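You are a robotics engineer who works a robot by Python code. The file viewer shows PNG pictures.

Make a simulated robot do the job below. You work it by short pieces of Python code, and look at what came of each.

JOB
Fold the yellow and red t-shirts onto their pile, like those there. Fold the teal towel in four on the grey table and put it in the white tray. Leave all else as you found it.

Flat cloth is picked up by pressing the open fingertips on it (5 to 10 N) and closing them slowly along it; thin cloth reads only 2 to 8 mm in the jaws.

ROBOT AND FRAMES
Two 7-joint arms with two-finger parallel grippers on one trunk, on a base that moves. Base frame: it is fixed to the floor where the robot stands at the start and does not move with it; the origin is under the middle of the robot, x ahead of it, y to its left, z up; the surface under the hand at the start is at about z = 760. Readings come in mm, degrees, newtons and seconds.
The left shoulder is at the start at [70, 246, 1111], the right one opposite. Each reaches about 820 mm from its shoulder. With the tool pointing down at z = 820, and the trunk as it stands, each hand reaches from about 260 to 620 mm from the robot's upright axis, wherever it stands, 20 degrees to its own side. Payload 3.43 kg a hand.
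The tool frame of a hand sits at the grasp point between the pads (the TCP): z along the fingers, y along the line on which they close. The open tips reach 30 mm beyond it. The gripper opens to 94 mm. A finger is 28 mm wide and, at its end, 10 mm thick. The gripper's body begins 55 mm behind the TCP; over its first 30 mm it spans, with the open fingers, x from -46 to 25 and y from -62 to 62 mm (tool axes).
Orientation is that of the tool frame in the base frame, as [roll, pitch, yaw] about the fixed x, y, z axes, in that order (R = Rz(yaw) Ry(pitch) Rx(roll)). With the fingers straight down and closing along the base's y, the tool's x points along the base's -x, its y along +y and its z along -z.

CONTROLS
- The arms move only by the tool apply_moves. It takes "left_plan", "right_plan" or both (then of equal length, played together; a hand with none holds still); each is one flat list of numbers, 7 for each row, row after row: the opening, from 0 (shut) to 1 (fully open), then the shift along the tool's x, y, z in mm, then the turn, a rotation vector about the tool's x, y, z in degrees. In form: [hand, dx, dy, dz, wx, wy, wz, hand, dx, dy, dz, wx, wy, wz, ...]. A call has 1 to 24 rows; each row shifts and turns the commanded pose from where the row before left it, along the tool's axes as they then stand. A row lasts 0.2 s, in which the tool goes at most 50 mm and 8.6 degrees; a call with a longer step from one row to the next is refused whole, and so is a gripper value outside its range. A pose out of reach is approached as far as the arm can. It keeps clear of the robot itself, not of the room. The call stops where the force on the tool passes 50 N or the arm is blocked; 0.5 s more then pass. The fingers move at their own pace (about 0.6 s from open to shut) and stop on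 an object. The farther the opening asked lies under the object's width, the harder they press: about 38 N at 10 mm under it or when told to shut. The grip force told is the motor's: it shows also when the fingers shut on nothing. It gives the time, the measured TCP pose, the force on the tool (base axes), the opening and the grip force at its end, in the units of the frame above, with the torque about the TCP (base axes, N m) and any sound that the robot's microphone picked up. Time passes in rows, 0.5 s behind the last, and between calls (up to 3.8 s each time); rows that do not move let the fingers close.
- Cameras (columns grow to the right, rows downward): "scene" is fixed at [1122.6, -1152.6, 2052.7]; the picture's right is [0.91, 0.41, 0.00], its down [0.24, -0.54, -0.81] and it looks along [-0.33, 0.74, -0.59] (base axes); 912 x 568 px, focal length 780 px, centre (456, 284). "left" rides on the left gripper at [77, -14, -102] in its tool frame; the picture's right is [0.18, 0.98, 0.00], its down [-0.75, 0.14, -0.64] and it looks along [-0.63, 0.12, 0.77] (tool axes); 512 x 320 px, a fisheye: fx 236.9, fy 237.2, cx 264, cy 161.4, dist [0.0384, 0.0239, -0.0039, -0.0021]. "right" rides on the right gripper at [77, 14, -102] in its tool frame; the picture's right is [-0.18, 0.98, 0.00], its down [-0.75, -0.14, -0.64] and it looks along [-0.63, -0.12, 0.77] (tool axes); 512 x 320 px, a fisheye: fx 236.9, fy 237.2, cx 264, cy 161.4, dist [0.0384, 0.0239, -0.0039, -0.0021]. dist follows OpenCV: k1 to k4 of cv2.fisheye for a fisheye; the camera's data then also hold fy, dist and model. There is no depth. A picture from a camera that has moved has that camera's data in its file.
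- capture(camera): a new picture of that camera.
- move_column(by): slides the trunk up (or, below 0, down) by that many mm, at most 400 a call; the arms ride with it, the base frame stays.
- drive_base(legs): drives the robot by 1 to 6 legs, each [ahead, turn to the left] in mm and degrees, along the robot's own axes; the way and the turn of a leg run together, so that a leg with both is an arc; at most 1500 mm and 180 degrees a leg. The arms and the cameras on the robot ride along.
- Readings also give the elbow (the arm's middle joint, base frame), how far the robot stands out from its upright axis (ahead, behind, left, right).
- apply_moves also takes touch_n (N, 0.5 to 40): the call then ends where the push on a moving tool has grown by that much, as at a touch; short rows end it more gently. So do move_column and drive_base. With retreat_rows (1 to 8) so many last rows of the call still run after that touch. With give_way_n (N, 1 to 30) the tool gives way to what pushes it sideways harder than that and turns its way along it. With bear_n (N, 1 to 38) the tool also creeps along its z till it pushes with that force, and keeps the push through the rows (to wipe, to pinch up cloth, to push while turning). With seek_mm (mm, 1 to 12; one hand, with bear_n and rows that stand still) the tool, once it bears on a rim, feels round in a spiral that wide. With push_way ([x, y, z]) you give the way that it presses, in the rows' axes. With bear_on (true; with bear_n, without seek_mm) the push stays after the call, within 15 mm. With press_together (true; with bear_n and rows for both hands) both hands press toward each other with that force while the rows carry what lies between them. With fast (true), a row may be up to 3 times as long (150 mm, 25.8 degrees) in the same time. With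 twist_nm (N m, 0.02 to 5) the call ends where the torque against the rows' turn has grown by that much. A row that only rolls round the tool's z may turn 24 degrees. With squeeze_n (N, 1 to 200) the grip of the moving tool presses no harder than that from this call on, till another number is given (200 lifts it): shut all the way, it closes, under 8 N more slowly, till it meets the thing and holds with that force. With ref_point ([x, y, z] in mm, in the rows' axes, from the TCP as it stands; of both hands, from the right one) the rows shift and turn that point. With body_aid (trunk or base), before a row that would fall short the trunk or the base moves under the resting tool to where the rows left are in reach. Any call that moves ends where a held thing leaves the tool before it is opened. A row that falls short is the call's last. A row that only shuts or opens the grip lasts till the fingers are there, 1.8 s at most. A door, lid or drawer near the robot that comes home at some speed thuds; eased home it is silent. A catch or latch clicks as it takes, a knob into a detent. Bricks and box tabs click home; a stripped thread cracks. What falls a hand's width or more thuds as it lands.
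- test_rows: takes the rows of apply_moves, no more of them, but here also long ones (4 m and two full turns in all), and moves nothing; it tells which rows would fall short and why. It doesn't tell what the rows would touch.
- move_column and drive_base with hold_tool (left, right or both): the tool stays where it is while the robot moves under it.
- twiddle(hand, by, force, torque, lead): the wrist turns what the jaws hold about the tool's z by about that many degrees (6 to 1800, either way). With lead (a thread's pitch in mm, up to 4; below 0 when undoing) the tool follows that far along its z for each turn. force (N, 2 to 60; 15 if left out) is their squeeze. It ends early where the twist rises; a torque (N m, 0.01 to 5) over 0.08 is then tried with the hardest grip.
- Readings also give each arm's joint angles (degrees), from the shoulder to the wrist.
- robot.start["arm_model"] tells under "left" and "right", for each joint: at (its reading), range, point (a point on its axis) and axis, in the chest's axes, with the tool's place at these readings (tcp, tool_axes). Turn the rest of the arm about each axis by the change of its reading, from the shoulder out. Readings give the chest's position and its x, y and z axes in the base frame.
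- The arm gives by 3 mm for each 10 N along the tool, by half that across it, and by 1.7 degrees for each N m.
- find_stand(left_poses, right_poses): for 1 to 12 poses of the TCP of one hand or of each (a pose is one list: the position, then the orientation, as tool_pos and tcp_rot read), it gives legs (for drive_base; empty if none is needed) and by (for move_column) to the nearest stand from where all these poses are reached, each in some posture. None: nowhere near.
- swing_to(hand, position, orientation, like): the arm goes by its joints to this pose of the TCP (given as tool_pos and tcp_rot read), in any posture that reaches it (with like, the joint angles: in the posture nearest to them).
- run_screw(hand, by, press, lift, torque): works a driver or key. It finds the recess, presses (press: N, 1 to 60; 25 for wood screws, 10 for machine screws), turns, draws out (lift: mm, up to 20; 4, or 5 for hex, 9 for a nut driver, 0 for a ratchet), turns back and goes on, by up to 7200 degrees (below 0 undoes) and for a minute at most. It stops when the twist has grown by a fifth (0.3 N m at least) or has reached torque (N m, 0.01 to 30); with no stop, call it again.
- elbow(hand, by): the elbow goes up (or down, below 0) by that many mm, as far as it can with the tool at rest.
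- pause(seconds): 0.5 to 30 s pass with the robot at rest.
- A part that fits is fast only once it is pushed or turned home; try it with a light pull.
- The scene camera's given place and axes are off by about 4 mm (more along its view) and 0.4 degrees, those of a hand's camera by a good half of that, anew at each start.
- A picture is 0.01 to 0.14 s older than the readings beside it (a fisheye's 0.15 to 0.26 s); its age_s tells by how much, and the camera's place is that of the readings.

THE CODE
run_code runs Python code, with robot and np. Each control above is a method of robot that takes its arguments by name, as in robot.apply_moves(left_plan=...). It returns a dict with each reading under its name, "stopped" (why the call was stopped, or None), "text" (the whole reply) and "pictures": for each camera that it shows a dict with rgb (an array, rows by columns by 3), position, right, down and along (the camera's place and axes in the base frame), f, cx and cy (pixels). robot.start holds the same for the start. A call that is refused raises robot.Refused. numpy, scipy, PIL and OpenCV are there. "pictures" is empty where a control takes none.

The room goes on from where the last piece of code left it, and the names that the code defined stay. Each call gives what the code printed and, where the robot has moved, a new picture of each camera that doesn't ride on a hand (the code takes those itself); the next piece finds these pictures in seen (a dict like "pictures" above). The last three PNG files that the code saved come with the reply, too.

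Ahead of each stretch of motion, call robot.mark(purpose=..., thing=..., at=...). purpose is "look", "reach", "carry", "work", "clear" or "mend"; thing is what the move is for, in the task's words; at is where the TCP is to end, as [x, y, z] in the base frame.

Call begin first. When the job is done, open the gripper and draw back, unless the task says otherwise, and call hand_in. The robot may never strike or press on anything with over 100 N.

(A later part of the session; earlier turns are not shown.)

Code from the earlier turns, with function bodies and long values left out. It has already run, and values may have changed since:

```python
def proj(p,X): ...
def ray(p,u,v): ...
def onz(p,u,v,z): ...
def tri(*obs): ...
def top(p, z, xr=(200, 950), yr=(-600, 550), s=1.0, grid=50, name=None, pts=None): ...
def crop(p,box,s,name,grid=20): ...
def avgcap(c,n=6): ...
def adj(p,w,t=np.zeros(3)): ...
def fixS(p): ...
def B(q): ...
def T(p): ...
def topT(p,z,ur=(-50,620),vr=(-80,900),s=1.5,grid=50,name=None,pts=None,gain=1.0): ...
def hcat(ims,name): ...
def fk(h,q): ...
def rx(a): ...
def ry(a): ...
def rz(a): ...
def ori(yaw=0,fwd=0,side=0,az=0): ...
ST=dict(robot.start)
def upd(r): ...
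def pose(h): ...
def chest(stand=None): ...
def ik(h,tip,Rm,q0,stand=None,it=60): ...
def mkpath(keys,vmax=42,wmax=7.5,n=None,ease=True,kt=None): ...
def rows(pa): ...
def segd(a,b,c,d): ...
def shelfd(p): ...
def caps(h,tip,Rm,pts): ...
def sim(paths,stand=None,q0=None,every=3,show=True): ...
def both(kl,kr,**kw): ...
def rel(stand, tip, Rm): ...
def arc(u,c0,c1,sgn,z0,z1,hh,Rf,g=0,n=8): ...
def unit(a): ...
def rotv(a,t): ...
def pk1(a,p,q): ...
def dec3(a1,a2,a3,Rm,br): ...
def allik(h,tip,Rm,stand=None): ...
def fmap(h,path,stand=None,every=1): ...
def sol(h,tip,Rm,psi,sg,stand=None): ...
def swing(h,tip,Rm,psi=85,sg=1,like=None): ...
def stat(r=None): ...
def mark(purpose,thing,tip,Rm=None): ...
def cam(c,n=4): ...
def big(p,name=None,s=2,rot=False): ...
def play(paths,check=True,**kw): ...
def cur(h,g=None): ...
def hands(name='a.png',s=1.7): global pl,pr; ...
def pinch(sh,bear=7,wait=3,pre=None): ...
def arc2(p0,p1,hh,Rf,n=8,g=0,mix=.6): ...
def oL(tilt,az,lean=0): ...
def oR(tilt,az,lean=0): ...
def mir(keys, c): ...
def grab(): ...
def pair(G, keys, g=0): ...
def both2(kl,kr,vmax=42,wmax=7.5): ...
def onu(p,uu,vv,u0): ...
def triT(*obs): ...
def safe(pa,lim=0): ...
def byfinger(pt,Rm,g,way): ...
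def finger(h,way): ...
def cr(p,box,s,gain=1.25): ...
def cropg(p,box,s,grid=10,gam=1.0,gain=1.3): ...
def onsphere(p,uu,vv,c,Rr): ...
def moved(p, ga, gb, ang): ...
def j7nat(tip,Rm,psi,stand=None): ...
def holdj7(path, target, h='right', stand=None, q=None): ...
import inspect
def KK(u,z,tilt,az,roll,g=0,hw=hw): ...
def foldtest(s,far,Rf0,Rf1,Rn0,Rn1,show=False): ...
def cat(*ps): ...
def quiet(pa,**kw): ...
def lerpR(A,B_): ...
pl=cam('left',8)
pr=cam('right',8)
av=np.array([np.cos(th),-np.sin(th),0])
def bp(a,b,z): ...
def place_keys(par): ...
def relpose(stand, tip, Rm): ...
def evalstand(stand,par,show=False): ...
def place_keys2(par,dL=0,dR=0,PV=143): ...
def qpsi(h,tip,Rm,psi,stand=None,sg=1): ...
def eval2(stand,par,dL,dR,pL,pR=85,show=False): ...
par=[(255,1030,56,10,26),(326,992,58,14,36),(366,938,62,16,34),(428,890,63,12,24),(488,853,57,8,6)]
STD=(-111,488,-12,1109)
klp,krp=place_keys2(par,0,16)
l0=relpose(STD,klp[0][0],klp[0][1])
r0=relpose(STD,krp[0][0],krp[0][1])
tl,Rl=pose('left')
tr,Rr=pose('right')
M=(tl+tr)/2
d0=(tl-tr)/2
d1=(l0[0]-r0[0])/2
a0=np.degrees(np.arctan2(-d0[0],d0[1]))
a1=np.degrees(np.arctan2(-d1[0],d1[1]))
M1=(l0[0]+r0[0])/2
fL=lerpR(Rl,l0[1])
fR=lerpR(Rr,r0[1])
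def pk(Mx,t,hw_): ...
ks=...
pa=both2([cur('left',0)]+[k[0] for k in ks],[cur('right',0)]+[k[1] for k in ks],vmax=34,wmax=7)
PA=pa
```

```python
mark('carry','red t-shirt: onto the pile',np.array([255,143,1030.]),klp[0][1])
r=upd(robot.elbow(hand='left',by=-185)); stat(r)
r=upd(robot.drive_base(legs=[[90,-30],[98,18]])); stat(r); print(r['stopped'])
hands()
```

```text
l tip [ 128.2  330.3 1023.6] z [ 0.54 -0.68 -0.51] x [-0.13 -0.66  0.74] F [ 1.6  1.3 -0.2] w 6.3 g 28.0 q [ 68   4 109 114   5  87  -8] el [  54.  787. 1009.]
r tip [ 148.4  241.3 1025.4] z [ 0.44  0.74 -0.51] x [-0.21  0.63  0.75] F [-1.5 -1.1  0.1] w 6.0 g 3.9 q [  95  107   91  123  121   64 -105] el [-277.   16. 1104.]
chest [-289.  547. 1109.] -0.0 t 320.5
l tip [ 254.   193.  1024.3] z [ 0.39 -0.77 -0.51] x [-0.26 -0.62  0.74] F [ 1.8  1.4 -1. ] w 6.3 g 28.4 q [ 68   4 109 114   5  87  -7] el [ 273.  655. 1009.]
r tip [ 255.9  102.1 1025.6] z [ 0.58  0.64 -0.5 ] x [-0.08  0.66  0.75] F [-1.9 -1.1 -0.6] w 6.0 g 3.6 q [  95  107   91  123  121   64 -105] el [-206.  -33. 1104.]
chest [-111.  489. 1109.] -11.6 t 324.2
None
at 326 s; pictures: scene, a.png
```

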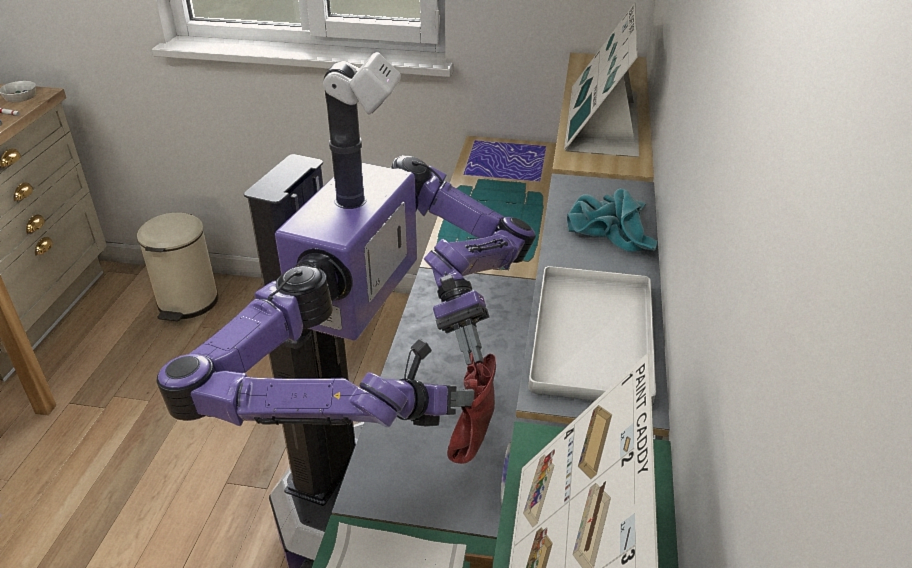

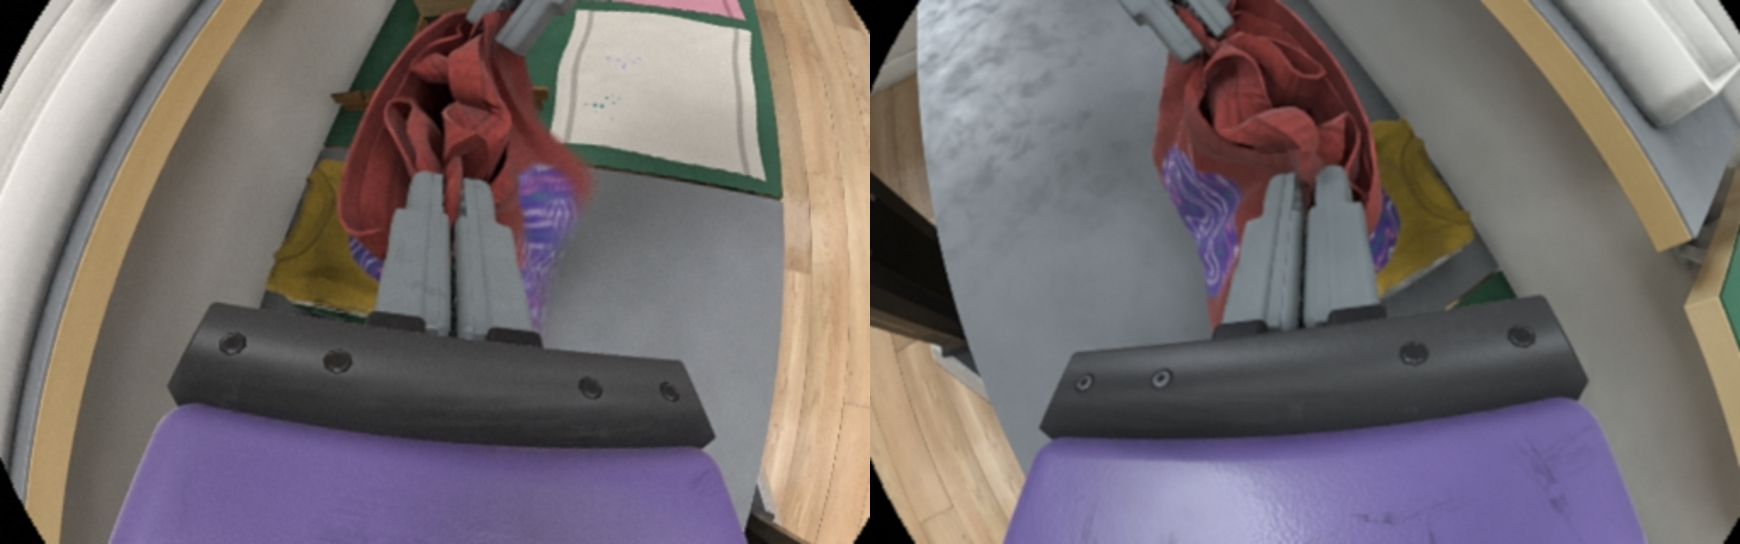

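```python
ps=cam('scene',4); hands()
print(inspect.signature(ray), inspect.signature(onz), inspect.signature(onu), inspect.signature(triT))
def onv(p,x,y,v):
    a=onz(p,x,y,800); b=onz(p,x,y,1000)
    a=np.array(a,float); b=np.array(b,float)
    return a,b
print(onv(ps,461,463,65))
cr(ps,(430,340,530,480),6).save('s.png')
hcat([topT(pl,832,(250,620),(-20,300),2.2,gain=1.4),topT(pr,832,(250,620),(-20,300),2.2,gain=1.4)],'b.png')
```

```text
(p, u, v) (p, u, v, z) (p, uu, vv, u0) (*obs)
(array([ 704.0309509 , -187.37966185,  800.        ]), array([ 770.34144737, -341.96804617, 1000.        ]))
at 326 s; pictures: a.png, s.png, b.png
```

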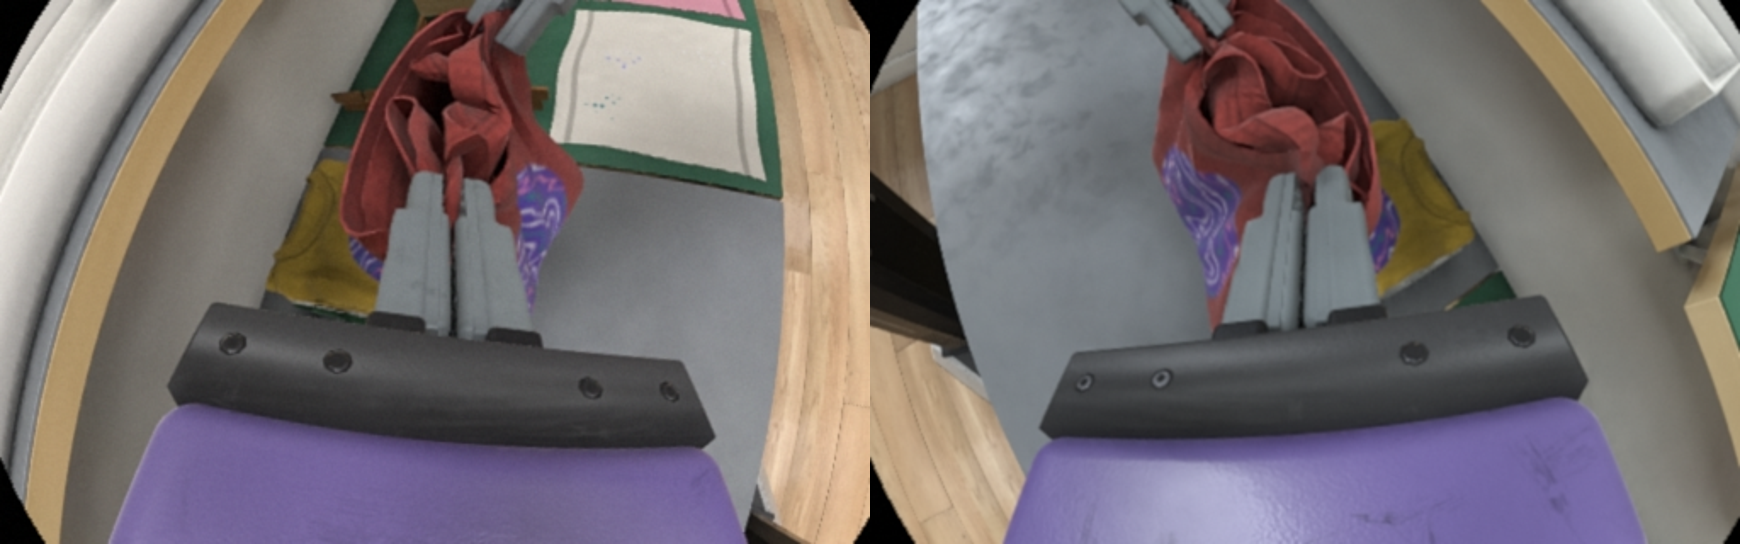

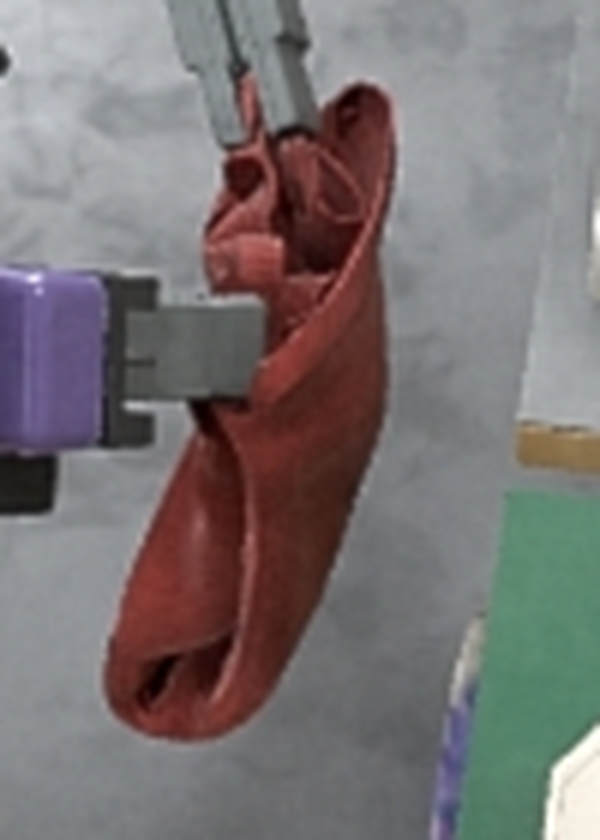

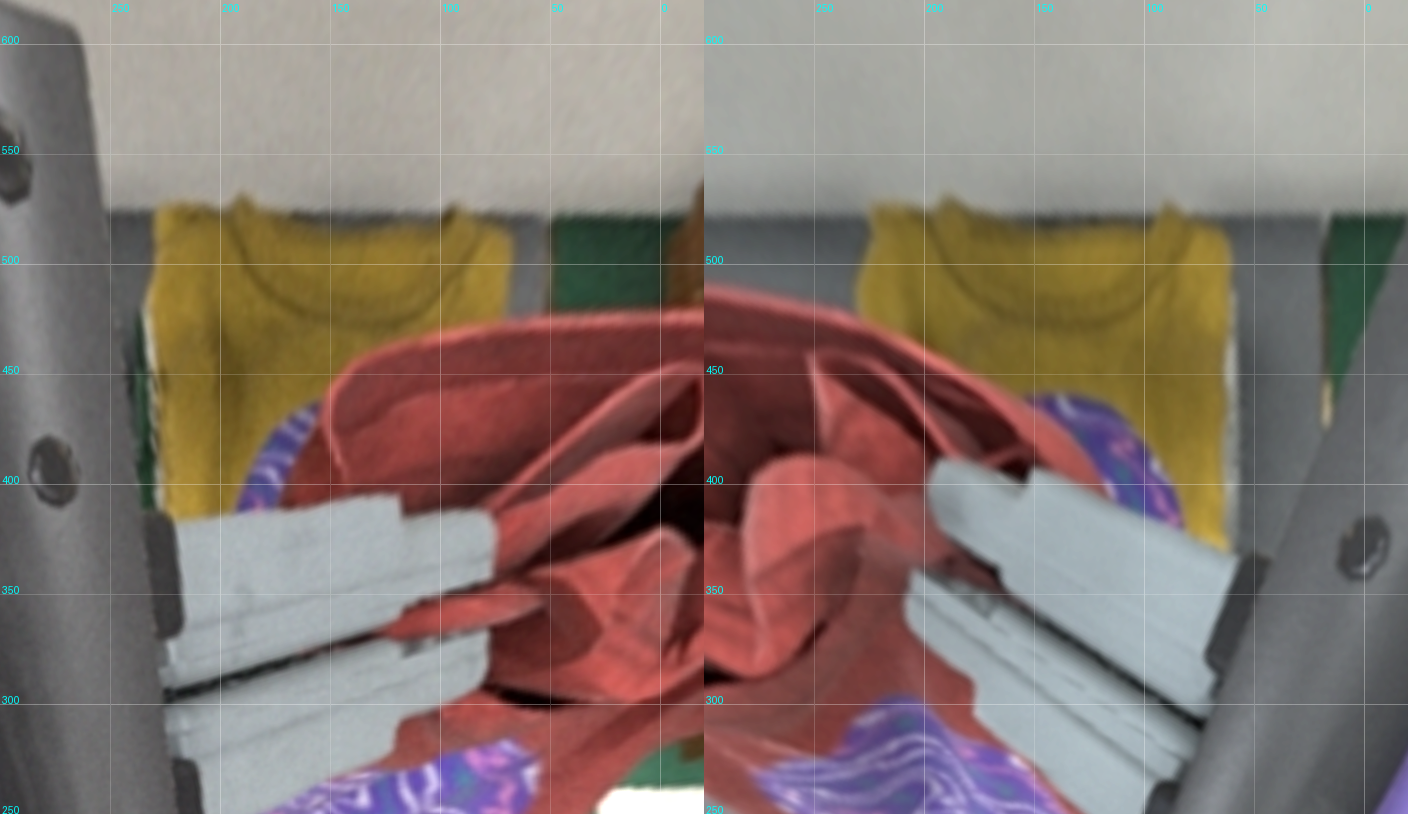

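```python
par2=[(300,1022,58,12,33),(346,1000,61,15,41),(388,950,65,17,38),(438,900,65,12,27),(486,858,57,8,8)]
klp,krp=place_keys2(par2,0,16,PV=145)
pa=both2([cur('left',0)]+klp,[cur('right',0)]+krp,vmax=24,wmax=6)
print(len(pa['left']),safe(pa)); q=sim(pa,every=1)
print(robot.test_rows(**{h+'_plan':v_ for h,v_ in rows(pa).items()})['text'][:400] if isinstance(rows(pa),dict) and 'left' in rows(pa) else list(rows(pa).keys()))
```

```text
{'err': 0, 'shelf': 2, 'arms': 78, 'table': 107}
15 True
 0 l e0 q[ 68   4 109 114   5  87  -7] el[ 273  655 1010] sh46 | r e0 q[  95  107   91  123  121   64 -105] el[-206  -34 1104] sh89 | arms 78
 1 l e0 q[ 68   5 109 113   5  86  -8] el[ 274  658 1009] sh46 | r e0 q[  95  106   90  122  121   62 -105] el[-200  -36 1104] sh82 | arms 78
 2 l e0 q[ 68   6 108 112   4  83  -9] el[ 274  663 1008] sh44 | r e0 q[  96  104   88  121  123   58 -107] el[-189  -41 1104] sh67 | arms 79
 3 l e0 q[ 67   7 108 110   2  79 -10] el[ 274  670 1005] sh25 | r e0 q[  96  100   86  119  125   51 -109] el[-173  -45 1104] sh48 | arms 79
 4 l e0 q[ 66   8 107 108  -1  74 -11] el[272 676 998] sh7 | r e0 q[  95   97   83  117  130   44 -114] el[-157  -50 1104] sh30 | arms 78
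 5 l e0 q[ 64   9 106 106  -3  69 -10] el[269 682 987] sh2 | r e0 q[  95   94   80  114  136   39 -120] el[-140  -53 1104] sh19 | arms 78
 6 l e0 q[ 60  10 107 103  -2  63  -9] el[263 689 973] sh18 | r e0 q[  94   89   77  110  143   37 -126] el[-120  -56 1104] sh24 | arms 79
 7 l e0 q[ 57  11 107 100  -2  56  -8] el[256 693 961] sh20 | r e0 q[  92   85   75  105  150   37 -133] el[ -99  -57 1102] sh42 | arms 79
 8 l e0 q[ 56  12 108  96   5  49  -9] el[254 697 957] sh11 | r e0 q[  90   80   75   98  153   40 -135] el[ -70  -56 1100] sh29 | arms 79
 9 l e0 q[ 57  12 109  90  15  42 -11] el[255 699 958] sh12 | r e0 q[  88   73   74   90  155   45 -137] el[ -39  -52 1097] sh25 | arms 80
10 l e0 q[ 58  12 108  84  28  35 -15] el[259 698 965] sh23 | r e0 q[  87   67   74   82  155   51 -138] el[  -9  -44 1092] sh31 | arms 81
11 l e0 q[ 62  11 105  78  44  33 -22] el[266 690 980] sh25 | r e0 q[  88   61   71   74  153   56 -133] el[  21  -33 1094] sh26 | arms 81
12 l e0 q[ 65   9 104  70  59  34 -32] el[270 678 991] sh27 | r e0 q[  89   54   68   65  151   62 -129] el[  51  -19 1094] sh27 | arms 81
13 l e0 q[ 66   6 105  63  70  37 -40] el[270 665 996] sh29 | r e0 q[  89   49   66   57  150   68 -127] el[  75   -3 1091] sh29 | arms 81
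14 l e0 q[ 66   5 106  59  74  39 -45] el[269 657 998] sh29 | r e0 q[  88   45   65   52  149   72 -127] el[  87    6 1089] sh29 | arms 81
{'err': 0, 'shelf': 2, 'arms': 78, 'table': 107}
Traceback (most recent call last):
  File "code144", line 5, in <module>
    print(robot.test_rows(**{h+'_plan':v_ for h,v_ in rows(pa).items()})['text'][:400] if isinstance(rows(pa),dict) and 'left' in rows(pa) else list(rows(pa).keys()))
                                                                                                     ~~~~^^^^
  File "code7", line 54, in rows
    for (p0,Ra,_),(p1,Rb,g) in zip(pa[:-1],pa[1:]):
                                   ~~^^^^^
KeyError: slice(None, -1, None)
at 326 s; pictures: none, as the robot has not moved
```

```python
par2=[(298,1021,58,12,35),(342,998,61,15,44),(386,948,65,17,40),(438,899,65,12,27),(486,858,57,8,8)]
klp,krp=place_keys2(par2,0,16,PV=145)
for i,d in enumerate([4,7,6,2,0]):
    u,z,t,az,ln=par2[i]; klp[i]=(klp[i][0],oL(t,az+d,ln),0)
pa=both2([cur('left',0)]+klp,[cur('right',0)]+krp,vmax=24,wmax=6)
ok=safe(pa,8); print(len(pa['left']),ok)
if ok:
    mark('carry','red t-shirt: onto the pile',np.array([486,145,858.]),klp[-1][1])
    r=play(pa)
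    hands()
    hcat([topT(pl,852,(280,620),(-20,300),2.2,gain=1.4),topT(pr,852,(280,620),(-20,300),2.2,gain=1.4)],'b.png')
```

```text
{'err': 0, 'shelf': 16, 'arms': 77, 'table': 107}
16 True
l tip [486.6 191.4 858.4] z [ 0.2  -0.82 -0.53] x [-0.04 -0.55  0.83] F [ 1.3  1.2 -0.3] w 6.0 g 27.8 q [ 69   5 101  60  78  36 -43] el [ 274.  661. 1008.]
r tip [485.9  99.7 858.1] z [ 0.41  0.74 -0.54] x [0.11 0.54 0.83] F [-2.1 -1.   0.6] w 6.0 g 3.8 q [  85   46   71   53  144   72 -125] el [  83.    3. 1082.]
chest [-111.  490. 1109.] -11.6 t 329.3
at 329 s; pictures: scene, a.png, b.png
```

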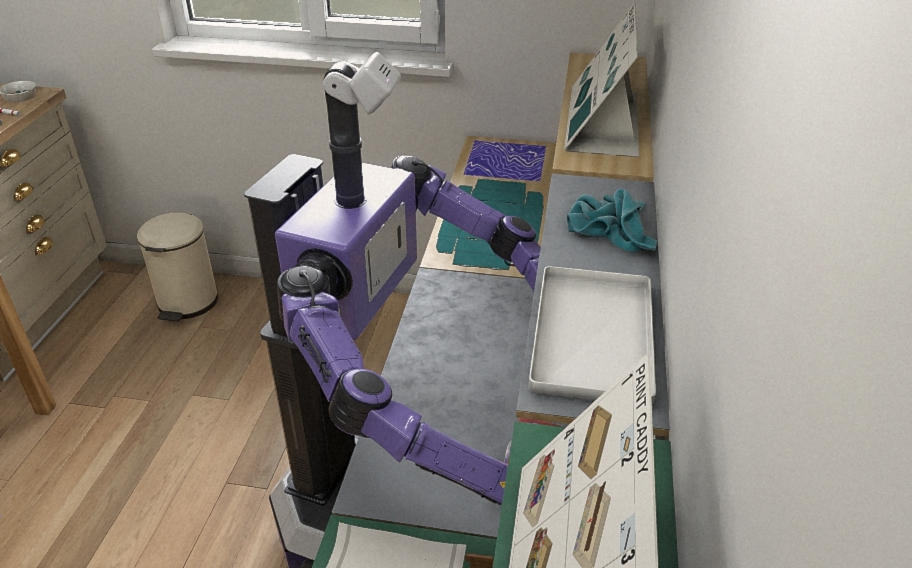

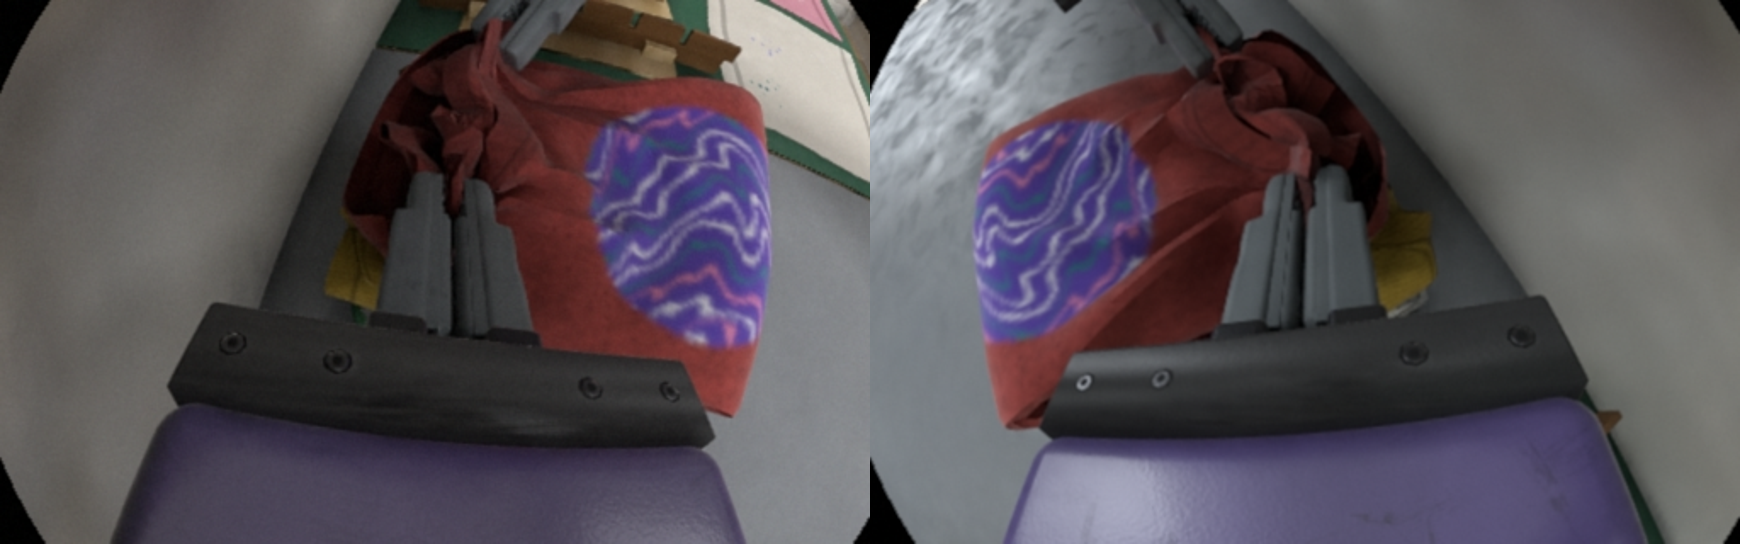

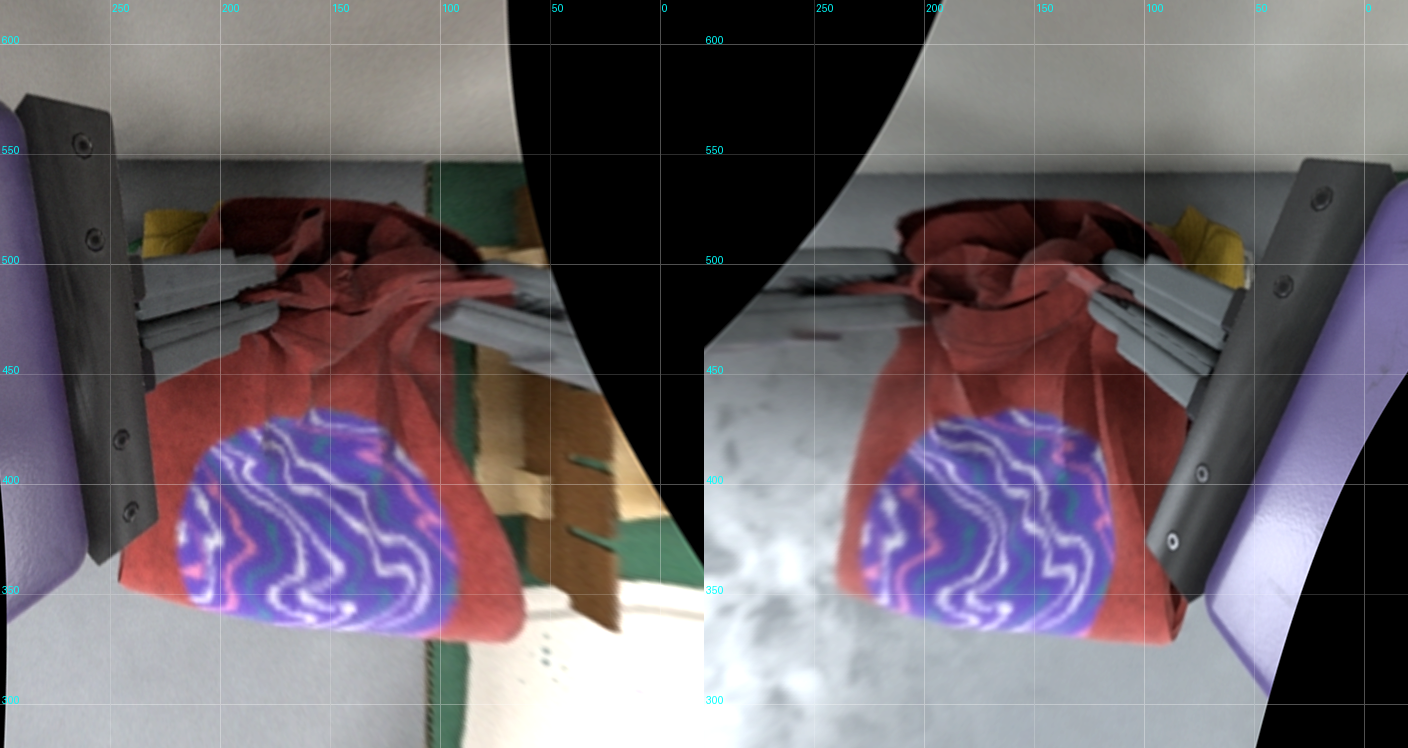

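```python
pl=cam('left',6); pr=cam('right',6)
hcat([cropg(pl,(330,20,480,270),4,20,gain=1.2),cropg(pr,(40,50,190,270),4,20,gain=1.2)],'b.png')
print(triT((pl,433.5,244),(pr,68,88))); print(triT((pl,442,52),(pr,81,252)))
print(triT((pl,348,124),(pr,167,118)))
```

```text
(array([346.3, 244.1, 845.6]), array([1.3, 1.3]))
(array([346.2,  80.1, 868.6]), array([1.8, 1.8]))
(array([424.8, 160.5, 828.4]), array([1.7, 1.7]))
at 329 s; pictures: b.png
```

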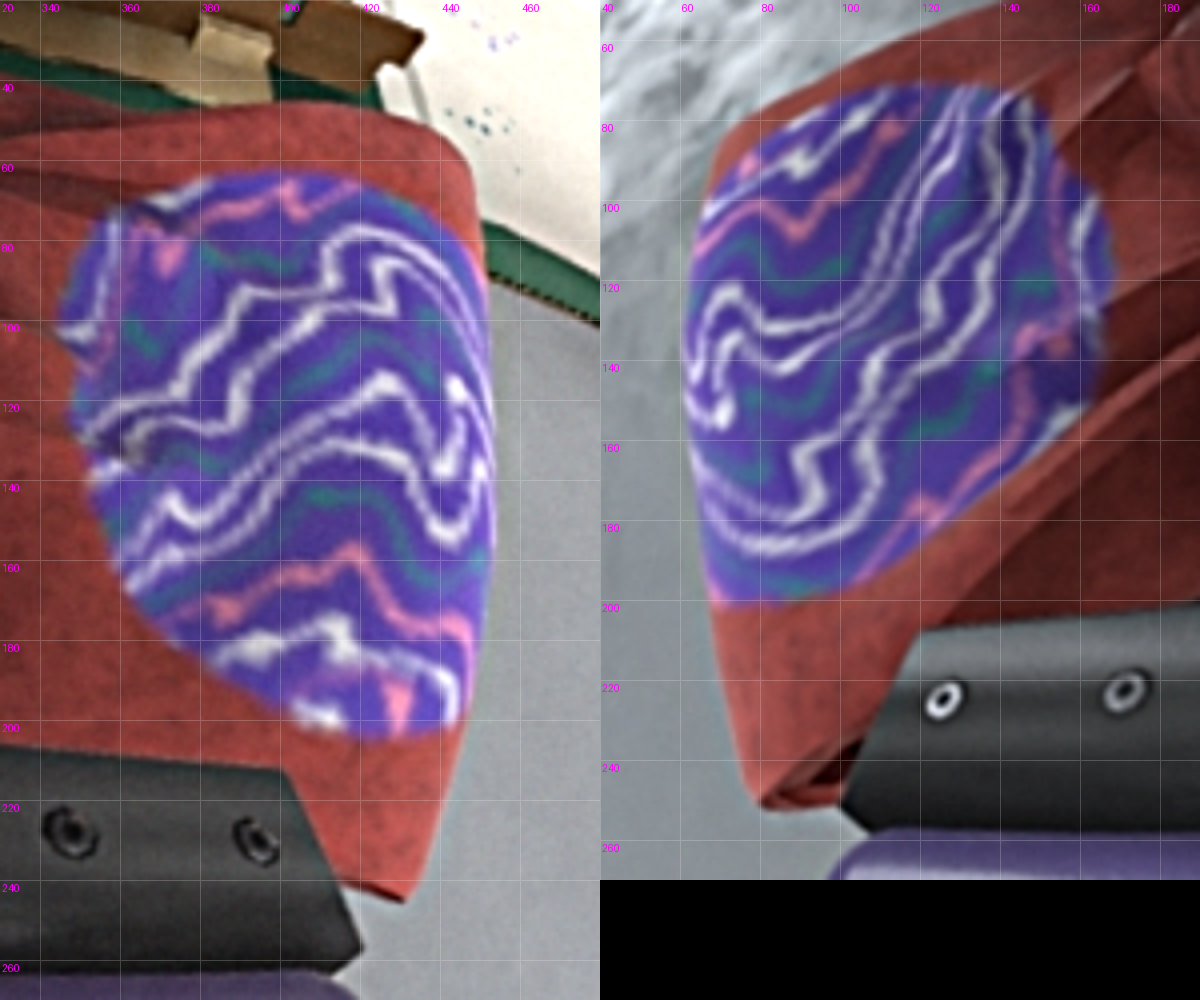

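```python
def pkey(u,z,t,az,ln,pv,hw_,dL=0,dR=16):
    return (np.array([u,pv+hw_,z]),oL(t,az+dL,ln),0),(np.array([u,pv-hw_,z]),oR(t,az+dR,ln),0)
ks=[pkey(435,903,63,12,27,144,46,2),pkey(380,956,63,17,41,137,46,6),pkey(352,988,61,15,44,127,46,7),pkey(382,950,63,17,40,126,47,6),pkey(432,900,59,11,26,127,48,2,13),pkey(479,853,46,6,4,129,50,0,12)]
pa=both2([cur('left',0)]+[k[0] for k in ks],[cur('right',0)]+[k[1] for k in ks],vmax=26,wmax=6.5)
print(len(pa['left']),safe(pa)); q=sim(pa,every=2)
```

```text
{'err': 0, 'shelf': 0, 'arms': 77, 'table': 107}
21 True
 0 l e0 q[ 69   5 101  59  78  36 -44] el[ 274  660 1008] sh30 | r e0 q[  85   46   71   53  144   72 -125] el[  84    4 1082] sh30 | arms 80
 2 l e0 q[ 70   9  96  70  62  30 -24] el[ 279  680 1014] sh24 | r e0 q[  86   55   73   66  146   63 -126] el[  48  -20 1088] sh24 | arms 80
 4 l e0 q[67 13 98 84 26 35 -1] el[ 276  697 1000] sh15 | r e0 q[  85   67   77   82  149   51 -131] el[ -10  -44 1091] sh23 | arms 80
 6 l e0 q[66 11 98 94  2 52  6] el[274 690 996] sh14 | r e0 q[  87   79   79   97  149   41 -132] el[ -65  -55 1098] sh25 | arms 79
 8 l e0 q[ 70   7  95  99 -10  69   6] el[ 278  668 1014] sh30 | r e0 q[  89   89   80  108  146   36 -131] el[-117  -55 1103] sh33 | arms 77
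10 l e0 q[ 74   4  95 100 -10  75   3] el[ 280  653 1031] sh16 | r e0 q[  91   94   81  111  141   39 -128] el[-141  -53 1105] sh25 | arms 78
12 l e0 q[68  6 97 95 -7 63  7] el[ 273  665 1003] sh34 | r e0 q[  88   85   78  102  148   39 -134] el[ -96  -56 1101] sh43 | arms 80
14 l e0 q[67  8 99 86 14 47  1] el[273 676 998] sh4 | r e0 q[  88   72   76   86  145   51 -132] el[ -33  -50 1097] sh20 | arms 83
16 l e0 q[ 70   7  98  75  42  40 -13] el[ 278  667 1015] sh3 | r e0 q[  89   61   73   71  140   62 -128] el[  22  -33 1098] sh3 | arms 85
18 l e0 q[ 73   2  99  59  66  45 -34] el[ 275  640 1027] sh1 | r e0 q[  90   48   69   55  135   75 -125] el[  77   -2 1098] sh1 | arms 86
20 l e0 q[ 73  -4 101  47  76  52 -46] el[ 268  615 1032] sh1 | r e0 q[  89   40   66   42  132   85 -126] el[ 110   26 1093] sh0 | arms 87
{'err': 0, 'shelf': 0, 'arms': 77, 'table': 107}
at 329 s; pictures: none, as the robot has not moved
```

```python
ks=[pkey(435,903,63,12,27,144,46,2),pkey(380,956,63,17,41,137,46,6),pkey(352,988,61,15,44,127,46,7),pkey(382,949,64,17,41,126,47,7),pkey(432,897,63,12,28,127,48,3,15),pkey(479,852,52,7,6,129,50,0,15)]
pa=both2([cur('left',0)]+[k[0] for k in ks],[cur('right',0)]+[k[1] for k in ks],vmax=26,wmax=6.5)
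ok=safe(pa,8); print(len(pa['left']),ok)
if ok:
    mark('mend','red t-shirt: centre it on the pile',np.array([479,129,852.]),ks[-1][0][1])
    r=play(pa)
    hands()
    hcat([topT(pl,855,(280,620),(-20,300),2.2,gain=1.4),topT(pr,855,(280,620),(-20,300),2.2,gain=1.4)],'b.png')
```

```text
{'err': 0, 'shelf': 19, 'arms': 80, 'table': 107}
2 True
l tip [479.3 179.6 851.7] z [ 0.16 -0.77 -0.62] x [-0.   -0.62  0.78] F [ 2.   1.1 -0.7] w 6.0 g 27.9 q [ 72   0  99  54  79  42 -44] el [ 272.  635. 1022.]
r tip [479.8  79.  852. ] z [ 0.35  0.71 -0.62] x [0.16 0.6  0.78] F [-1.7  0.   1.2] w 6.0 g 4.1 q [  87   44   68   47  139   79 -126] el [  95.   12. 1087.]
chest [-111.  490. 1109.] -11.6 t 330.3
at 331 s; pictures: scene, a.png, b.png
```

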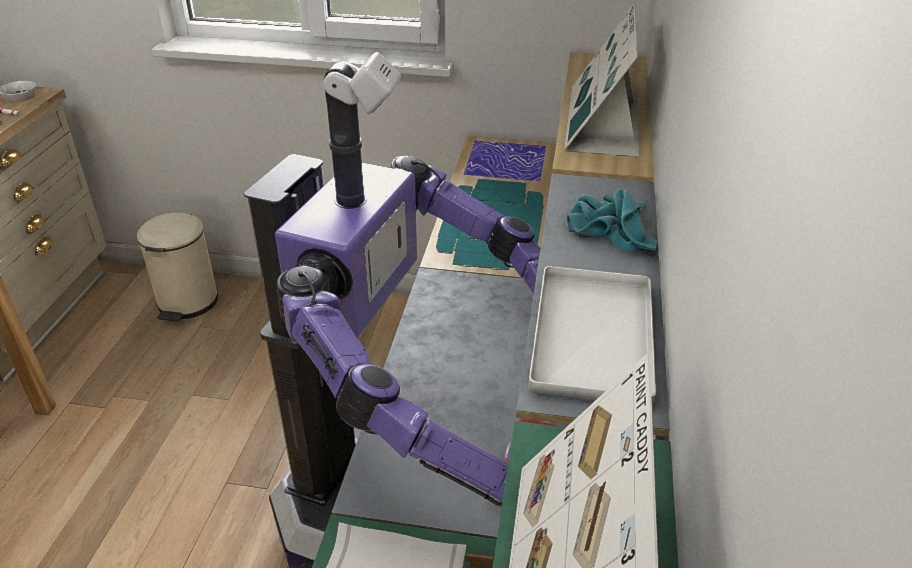

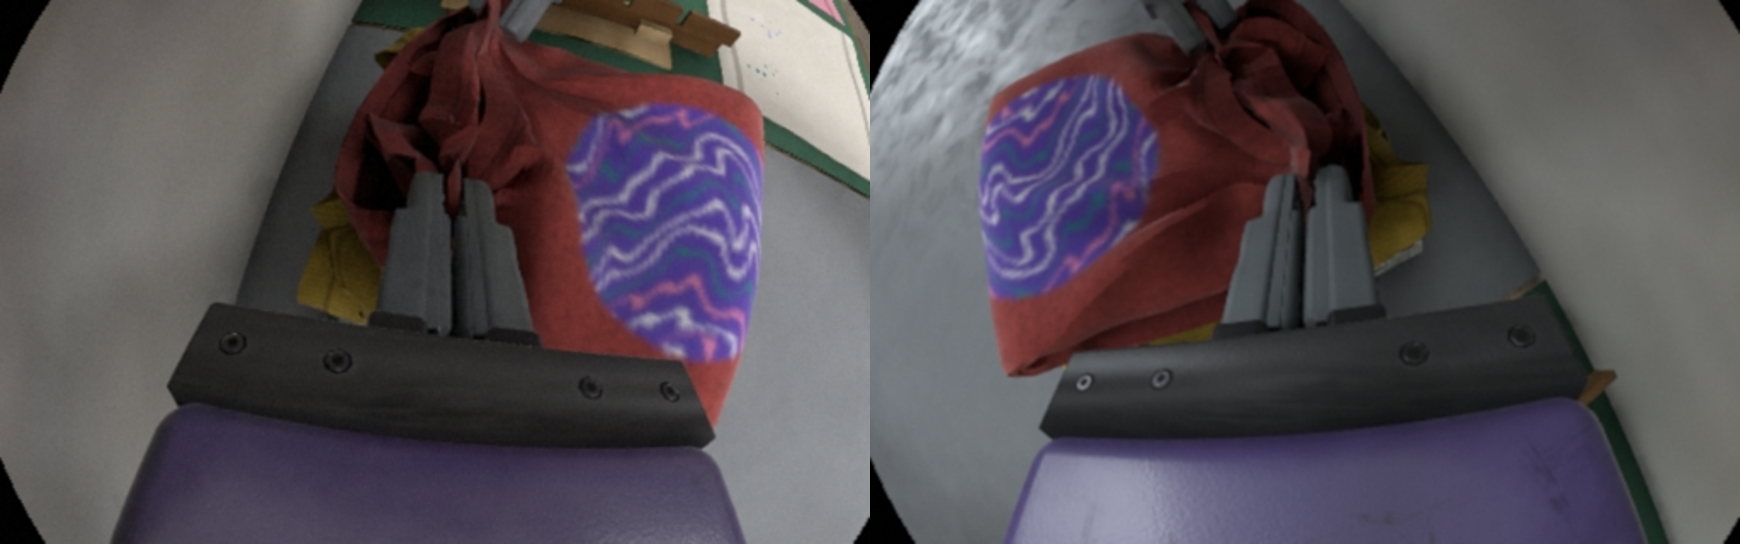

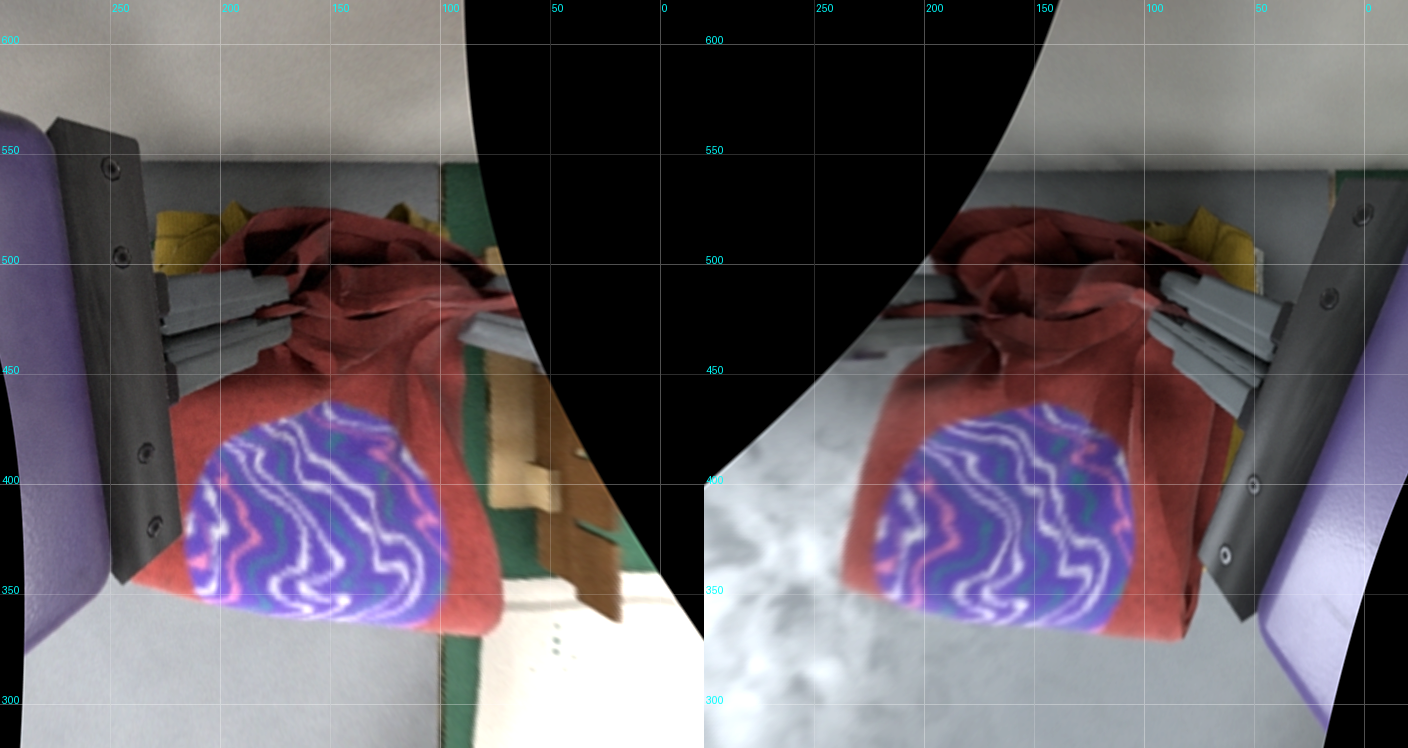

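```python
k_up=[pkey(432,900,62,12,27,128,49,3,15),pkey(380,955,63,17,41,126,48,6),pkey(351,990,61,15,44,125,47,7)]
k_dn=[k_up[-1],pkey(382,949,64,17,41,126,47,7),pkey(432,897,63,12,28,127,48,3,15),pkey(479,851,52,7,6,130,50,0,15)]
p1=both2([cur('left',0)]+[k[0] for k in k_up],[cur('right',0)]+[k[1] for k in k_up],vmax=28,wmax=7)
p2=both2([k[0] for k in k_dn],[k[1] for k in k_dn],vmax=26,wmax=7)
pa=cat(p1,{h:p2[h][1:] for h in p2})
ok=safe(pa,8); print(len(pa['left']),ok)
if ok and len(pa['left'])>12:
    mark('mend','red t-shirt: centre it on the pile',np.array([479,130,851.]),k_dn[-1][0][1])
    r=play(pa)
    hands()
    hcat([topT(pl,855,(280,620),(-20,300),2.2,gain=1.4),topT(pr,855,(280,620),(-20,300),2.2,gain=1.4)],'b.png')
```

```text
{'err': 0, 'shelf': 9, 'arms': 79, 'table': 107}
20 True
l tip [478.6 179.1 851.1] z [ 0.16 -0.78 -0.61] x [-0.01 -0.62  0.78] F [ 1.3  0.6 -0.2] w 5.7 g 26.8 q [ 76   1  91  54  89  37 -43] el [ 278.  637. 1038.]
r tip [478.5  79.8 850.8] z [ 0.36  0.7  -0.61] x [0.15 0.6  0.78] F [-2.4 -0.9  0.6] w 4.2 g 38.2 q [  88   44   66   48  141   77 -126] el [  91.   10. 1089.]
chest [-111.  490. 1108.] -11.6 t 335.2
at 335 s; pictures: scene, a.png, b.png
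```

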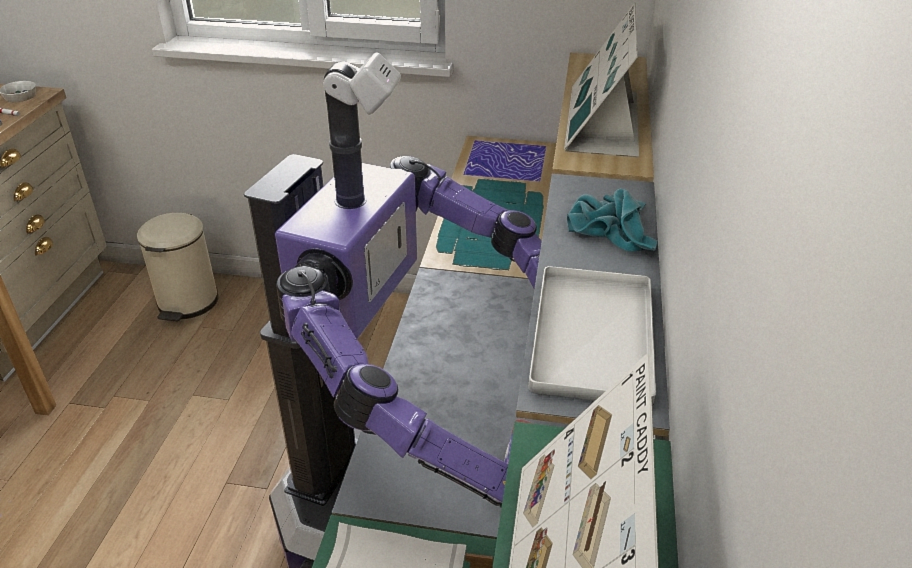

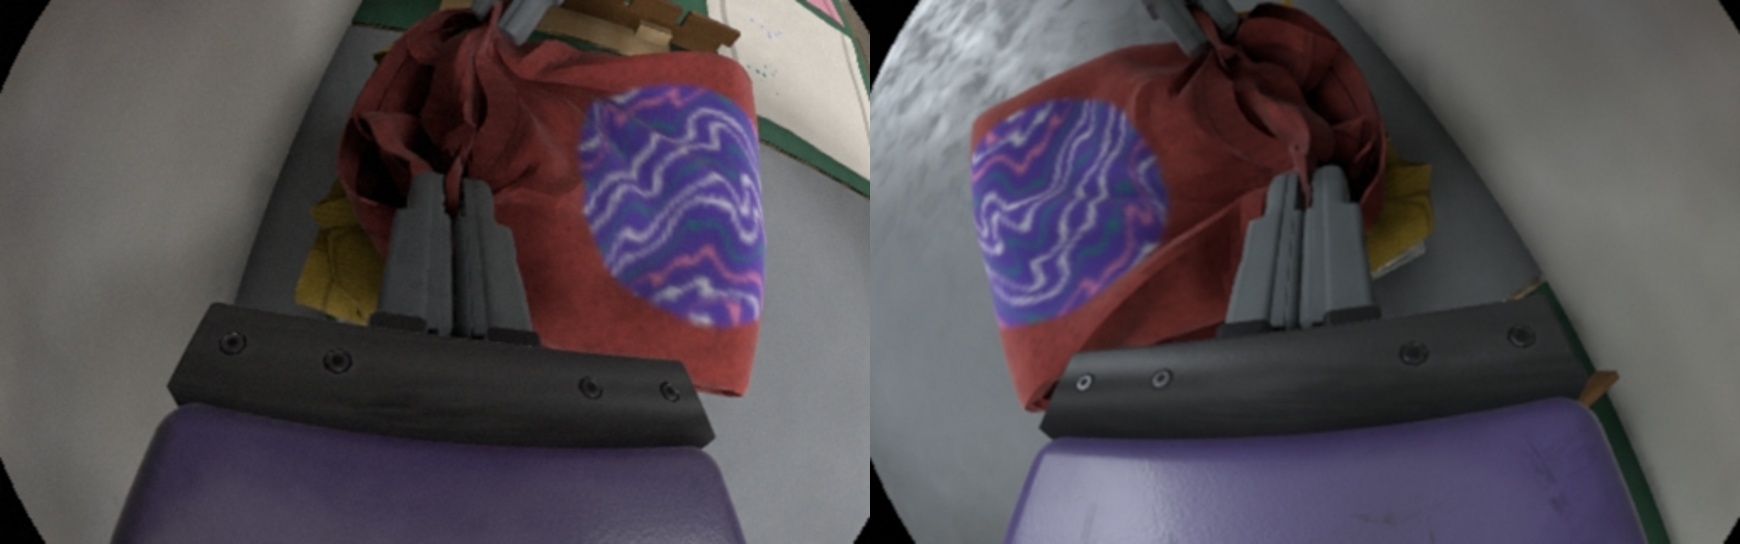

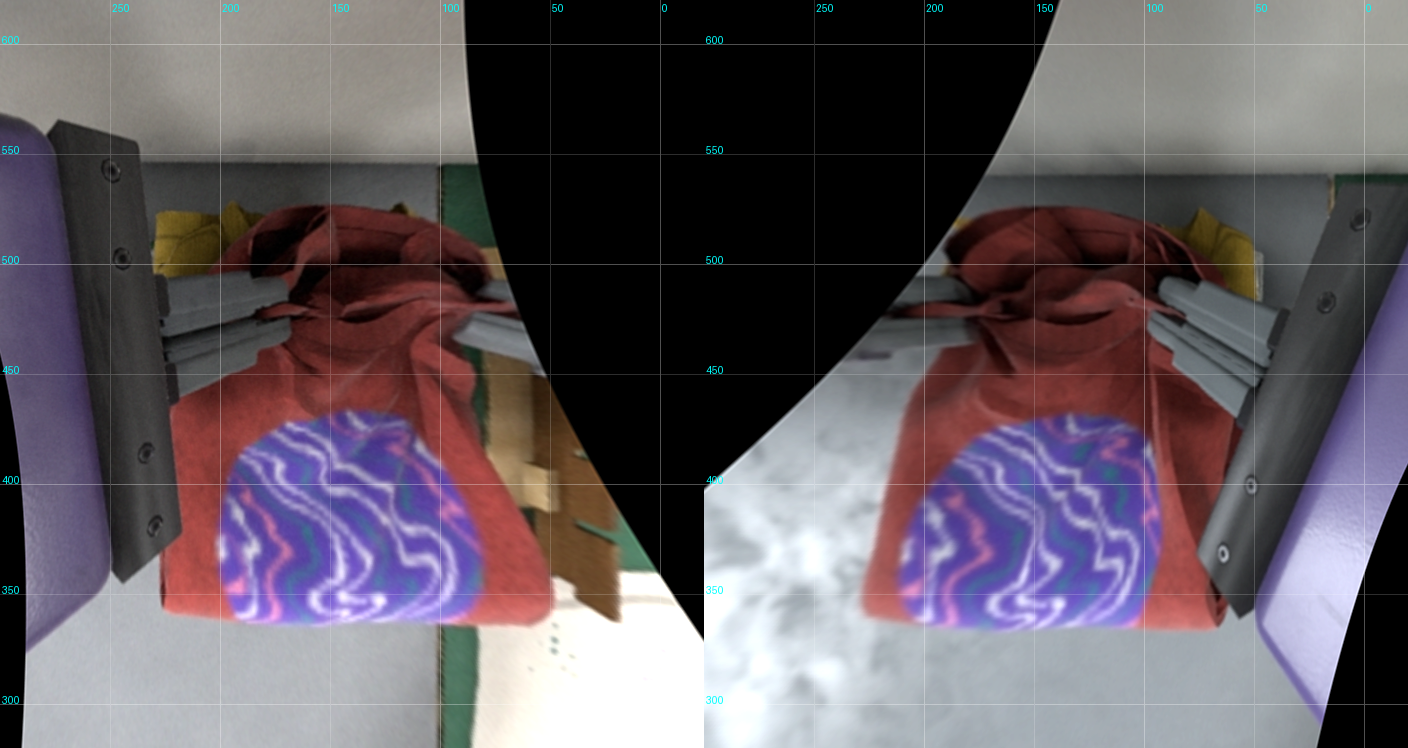

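```python
Rl1=oL(50,4,2); Rr1=oR(51,16,2)
a_l=np.array([481,192,846.]); a_r=np.array([481,80,846.])
cl=np.array([np.cos(np.radians(4)),np.sin(np.radians(4)),0]); cr_=np.array([np.cos(np.radians(16)),-np.sin(np.radians(16)),0])
p1=both2([cur('left',0),(a_l,Rl1,0)],[cur('right',0),(a_r,Rr1,0)],vmax=7)
PL=list(p1['left']); PR=list(p1['right'])
for g_ in (16,23,30,37,42):
    PL.append((a_l+cl*(g_-6)/2,Rl1,g_)); PR.append((a_r+cr_*(g_-5)/2,Rr1,g_))
n1=len(PL)
e_l=PL[-1][0]; e_r=PR[-1][0]
p3=both2([(e_l,Rl1,42),(e_l+[0,10,14],oL(54,5,4),42),(np.array([470,232,892.]),oL(64,12,12),42)],[(e_r,Rr1,42),(e_r+[0,-8,14],oR(55,18,4),42),(np.array([470,48,892.]),oR(65,26,14),42)],vmax=20,wmax=6)
pa={'left':PL+list(p3['left'])[1:],'right':PR+list(p3['right'])[1:]}
ok=safe(pa,5); print(len(pa['left']),ok)
if ok:
    mark('clear','red t-shirt: lay the collar flat and let go',pa['left'][-1][0],pa['left'][-1][1])
    r=play(pa)
    hands()
    hcat([topT(pl,855,(280,620),(-20,300),2.2,gain=1.5),topT(pr,855,(280,620),(-20,300),2.2,gain=1.5)],'b.png')
```

```text
{'err': 11, 'shelf': 7, 'arms': 87, 'table': 104}
13 True
NOT RUN 0 right hand would fall short: row 4, 5, 6 (row 4: the arm is stretched; short by 5.0 mm and 0.0 degrees; another posture of the arm reaches the last pose; with body_aid the robot looks for a place from which the rows are in reach)
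at 335 s; pictures: scene, a.png, b.png
```

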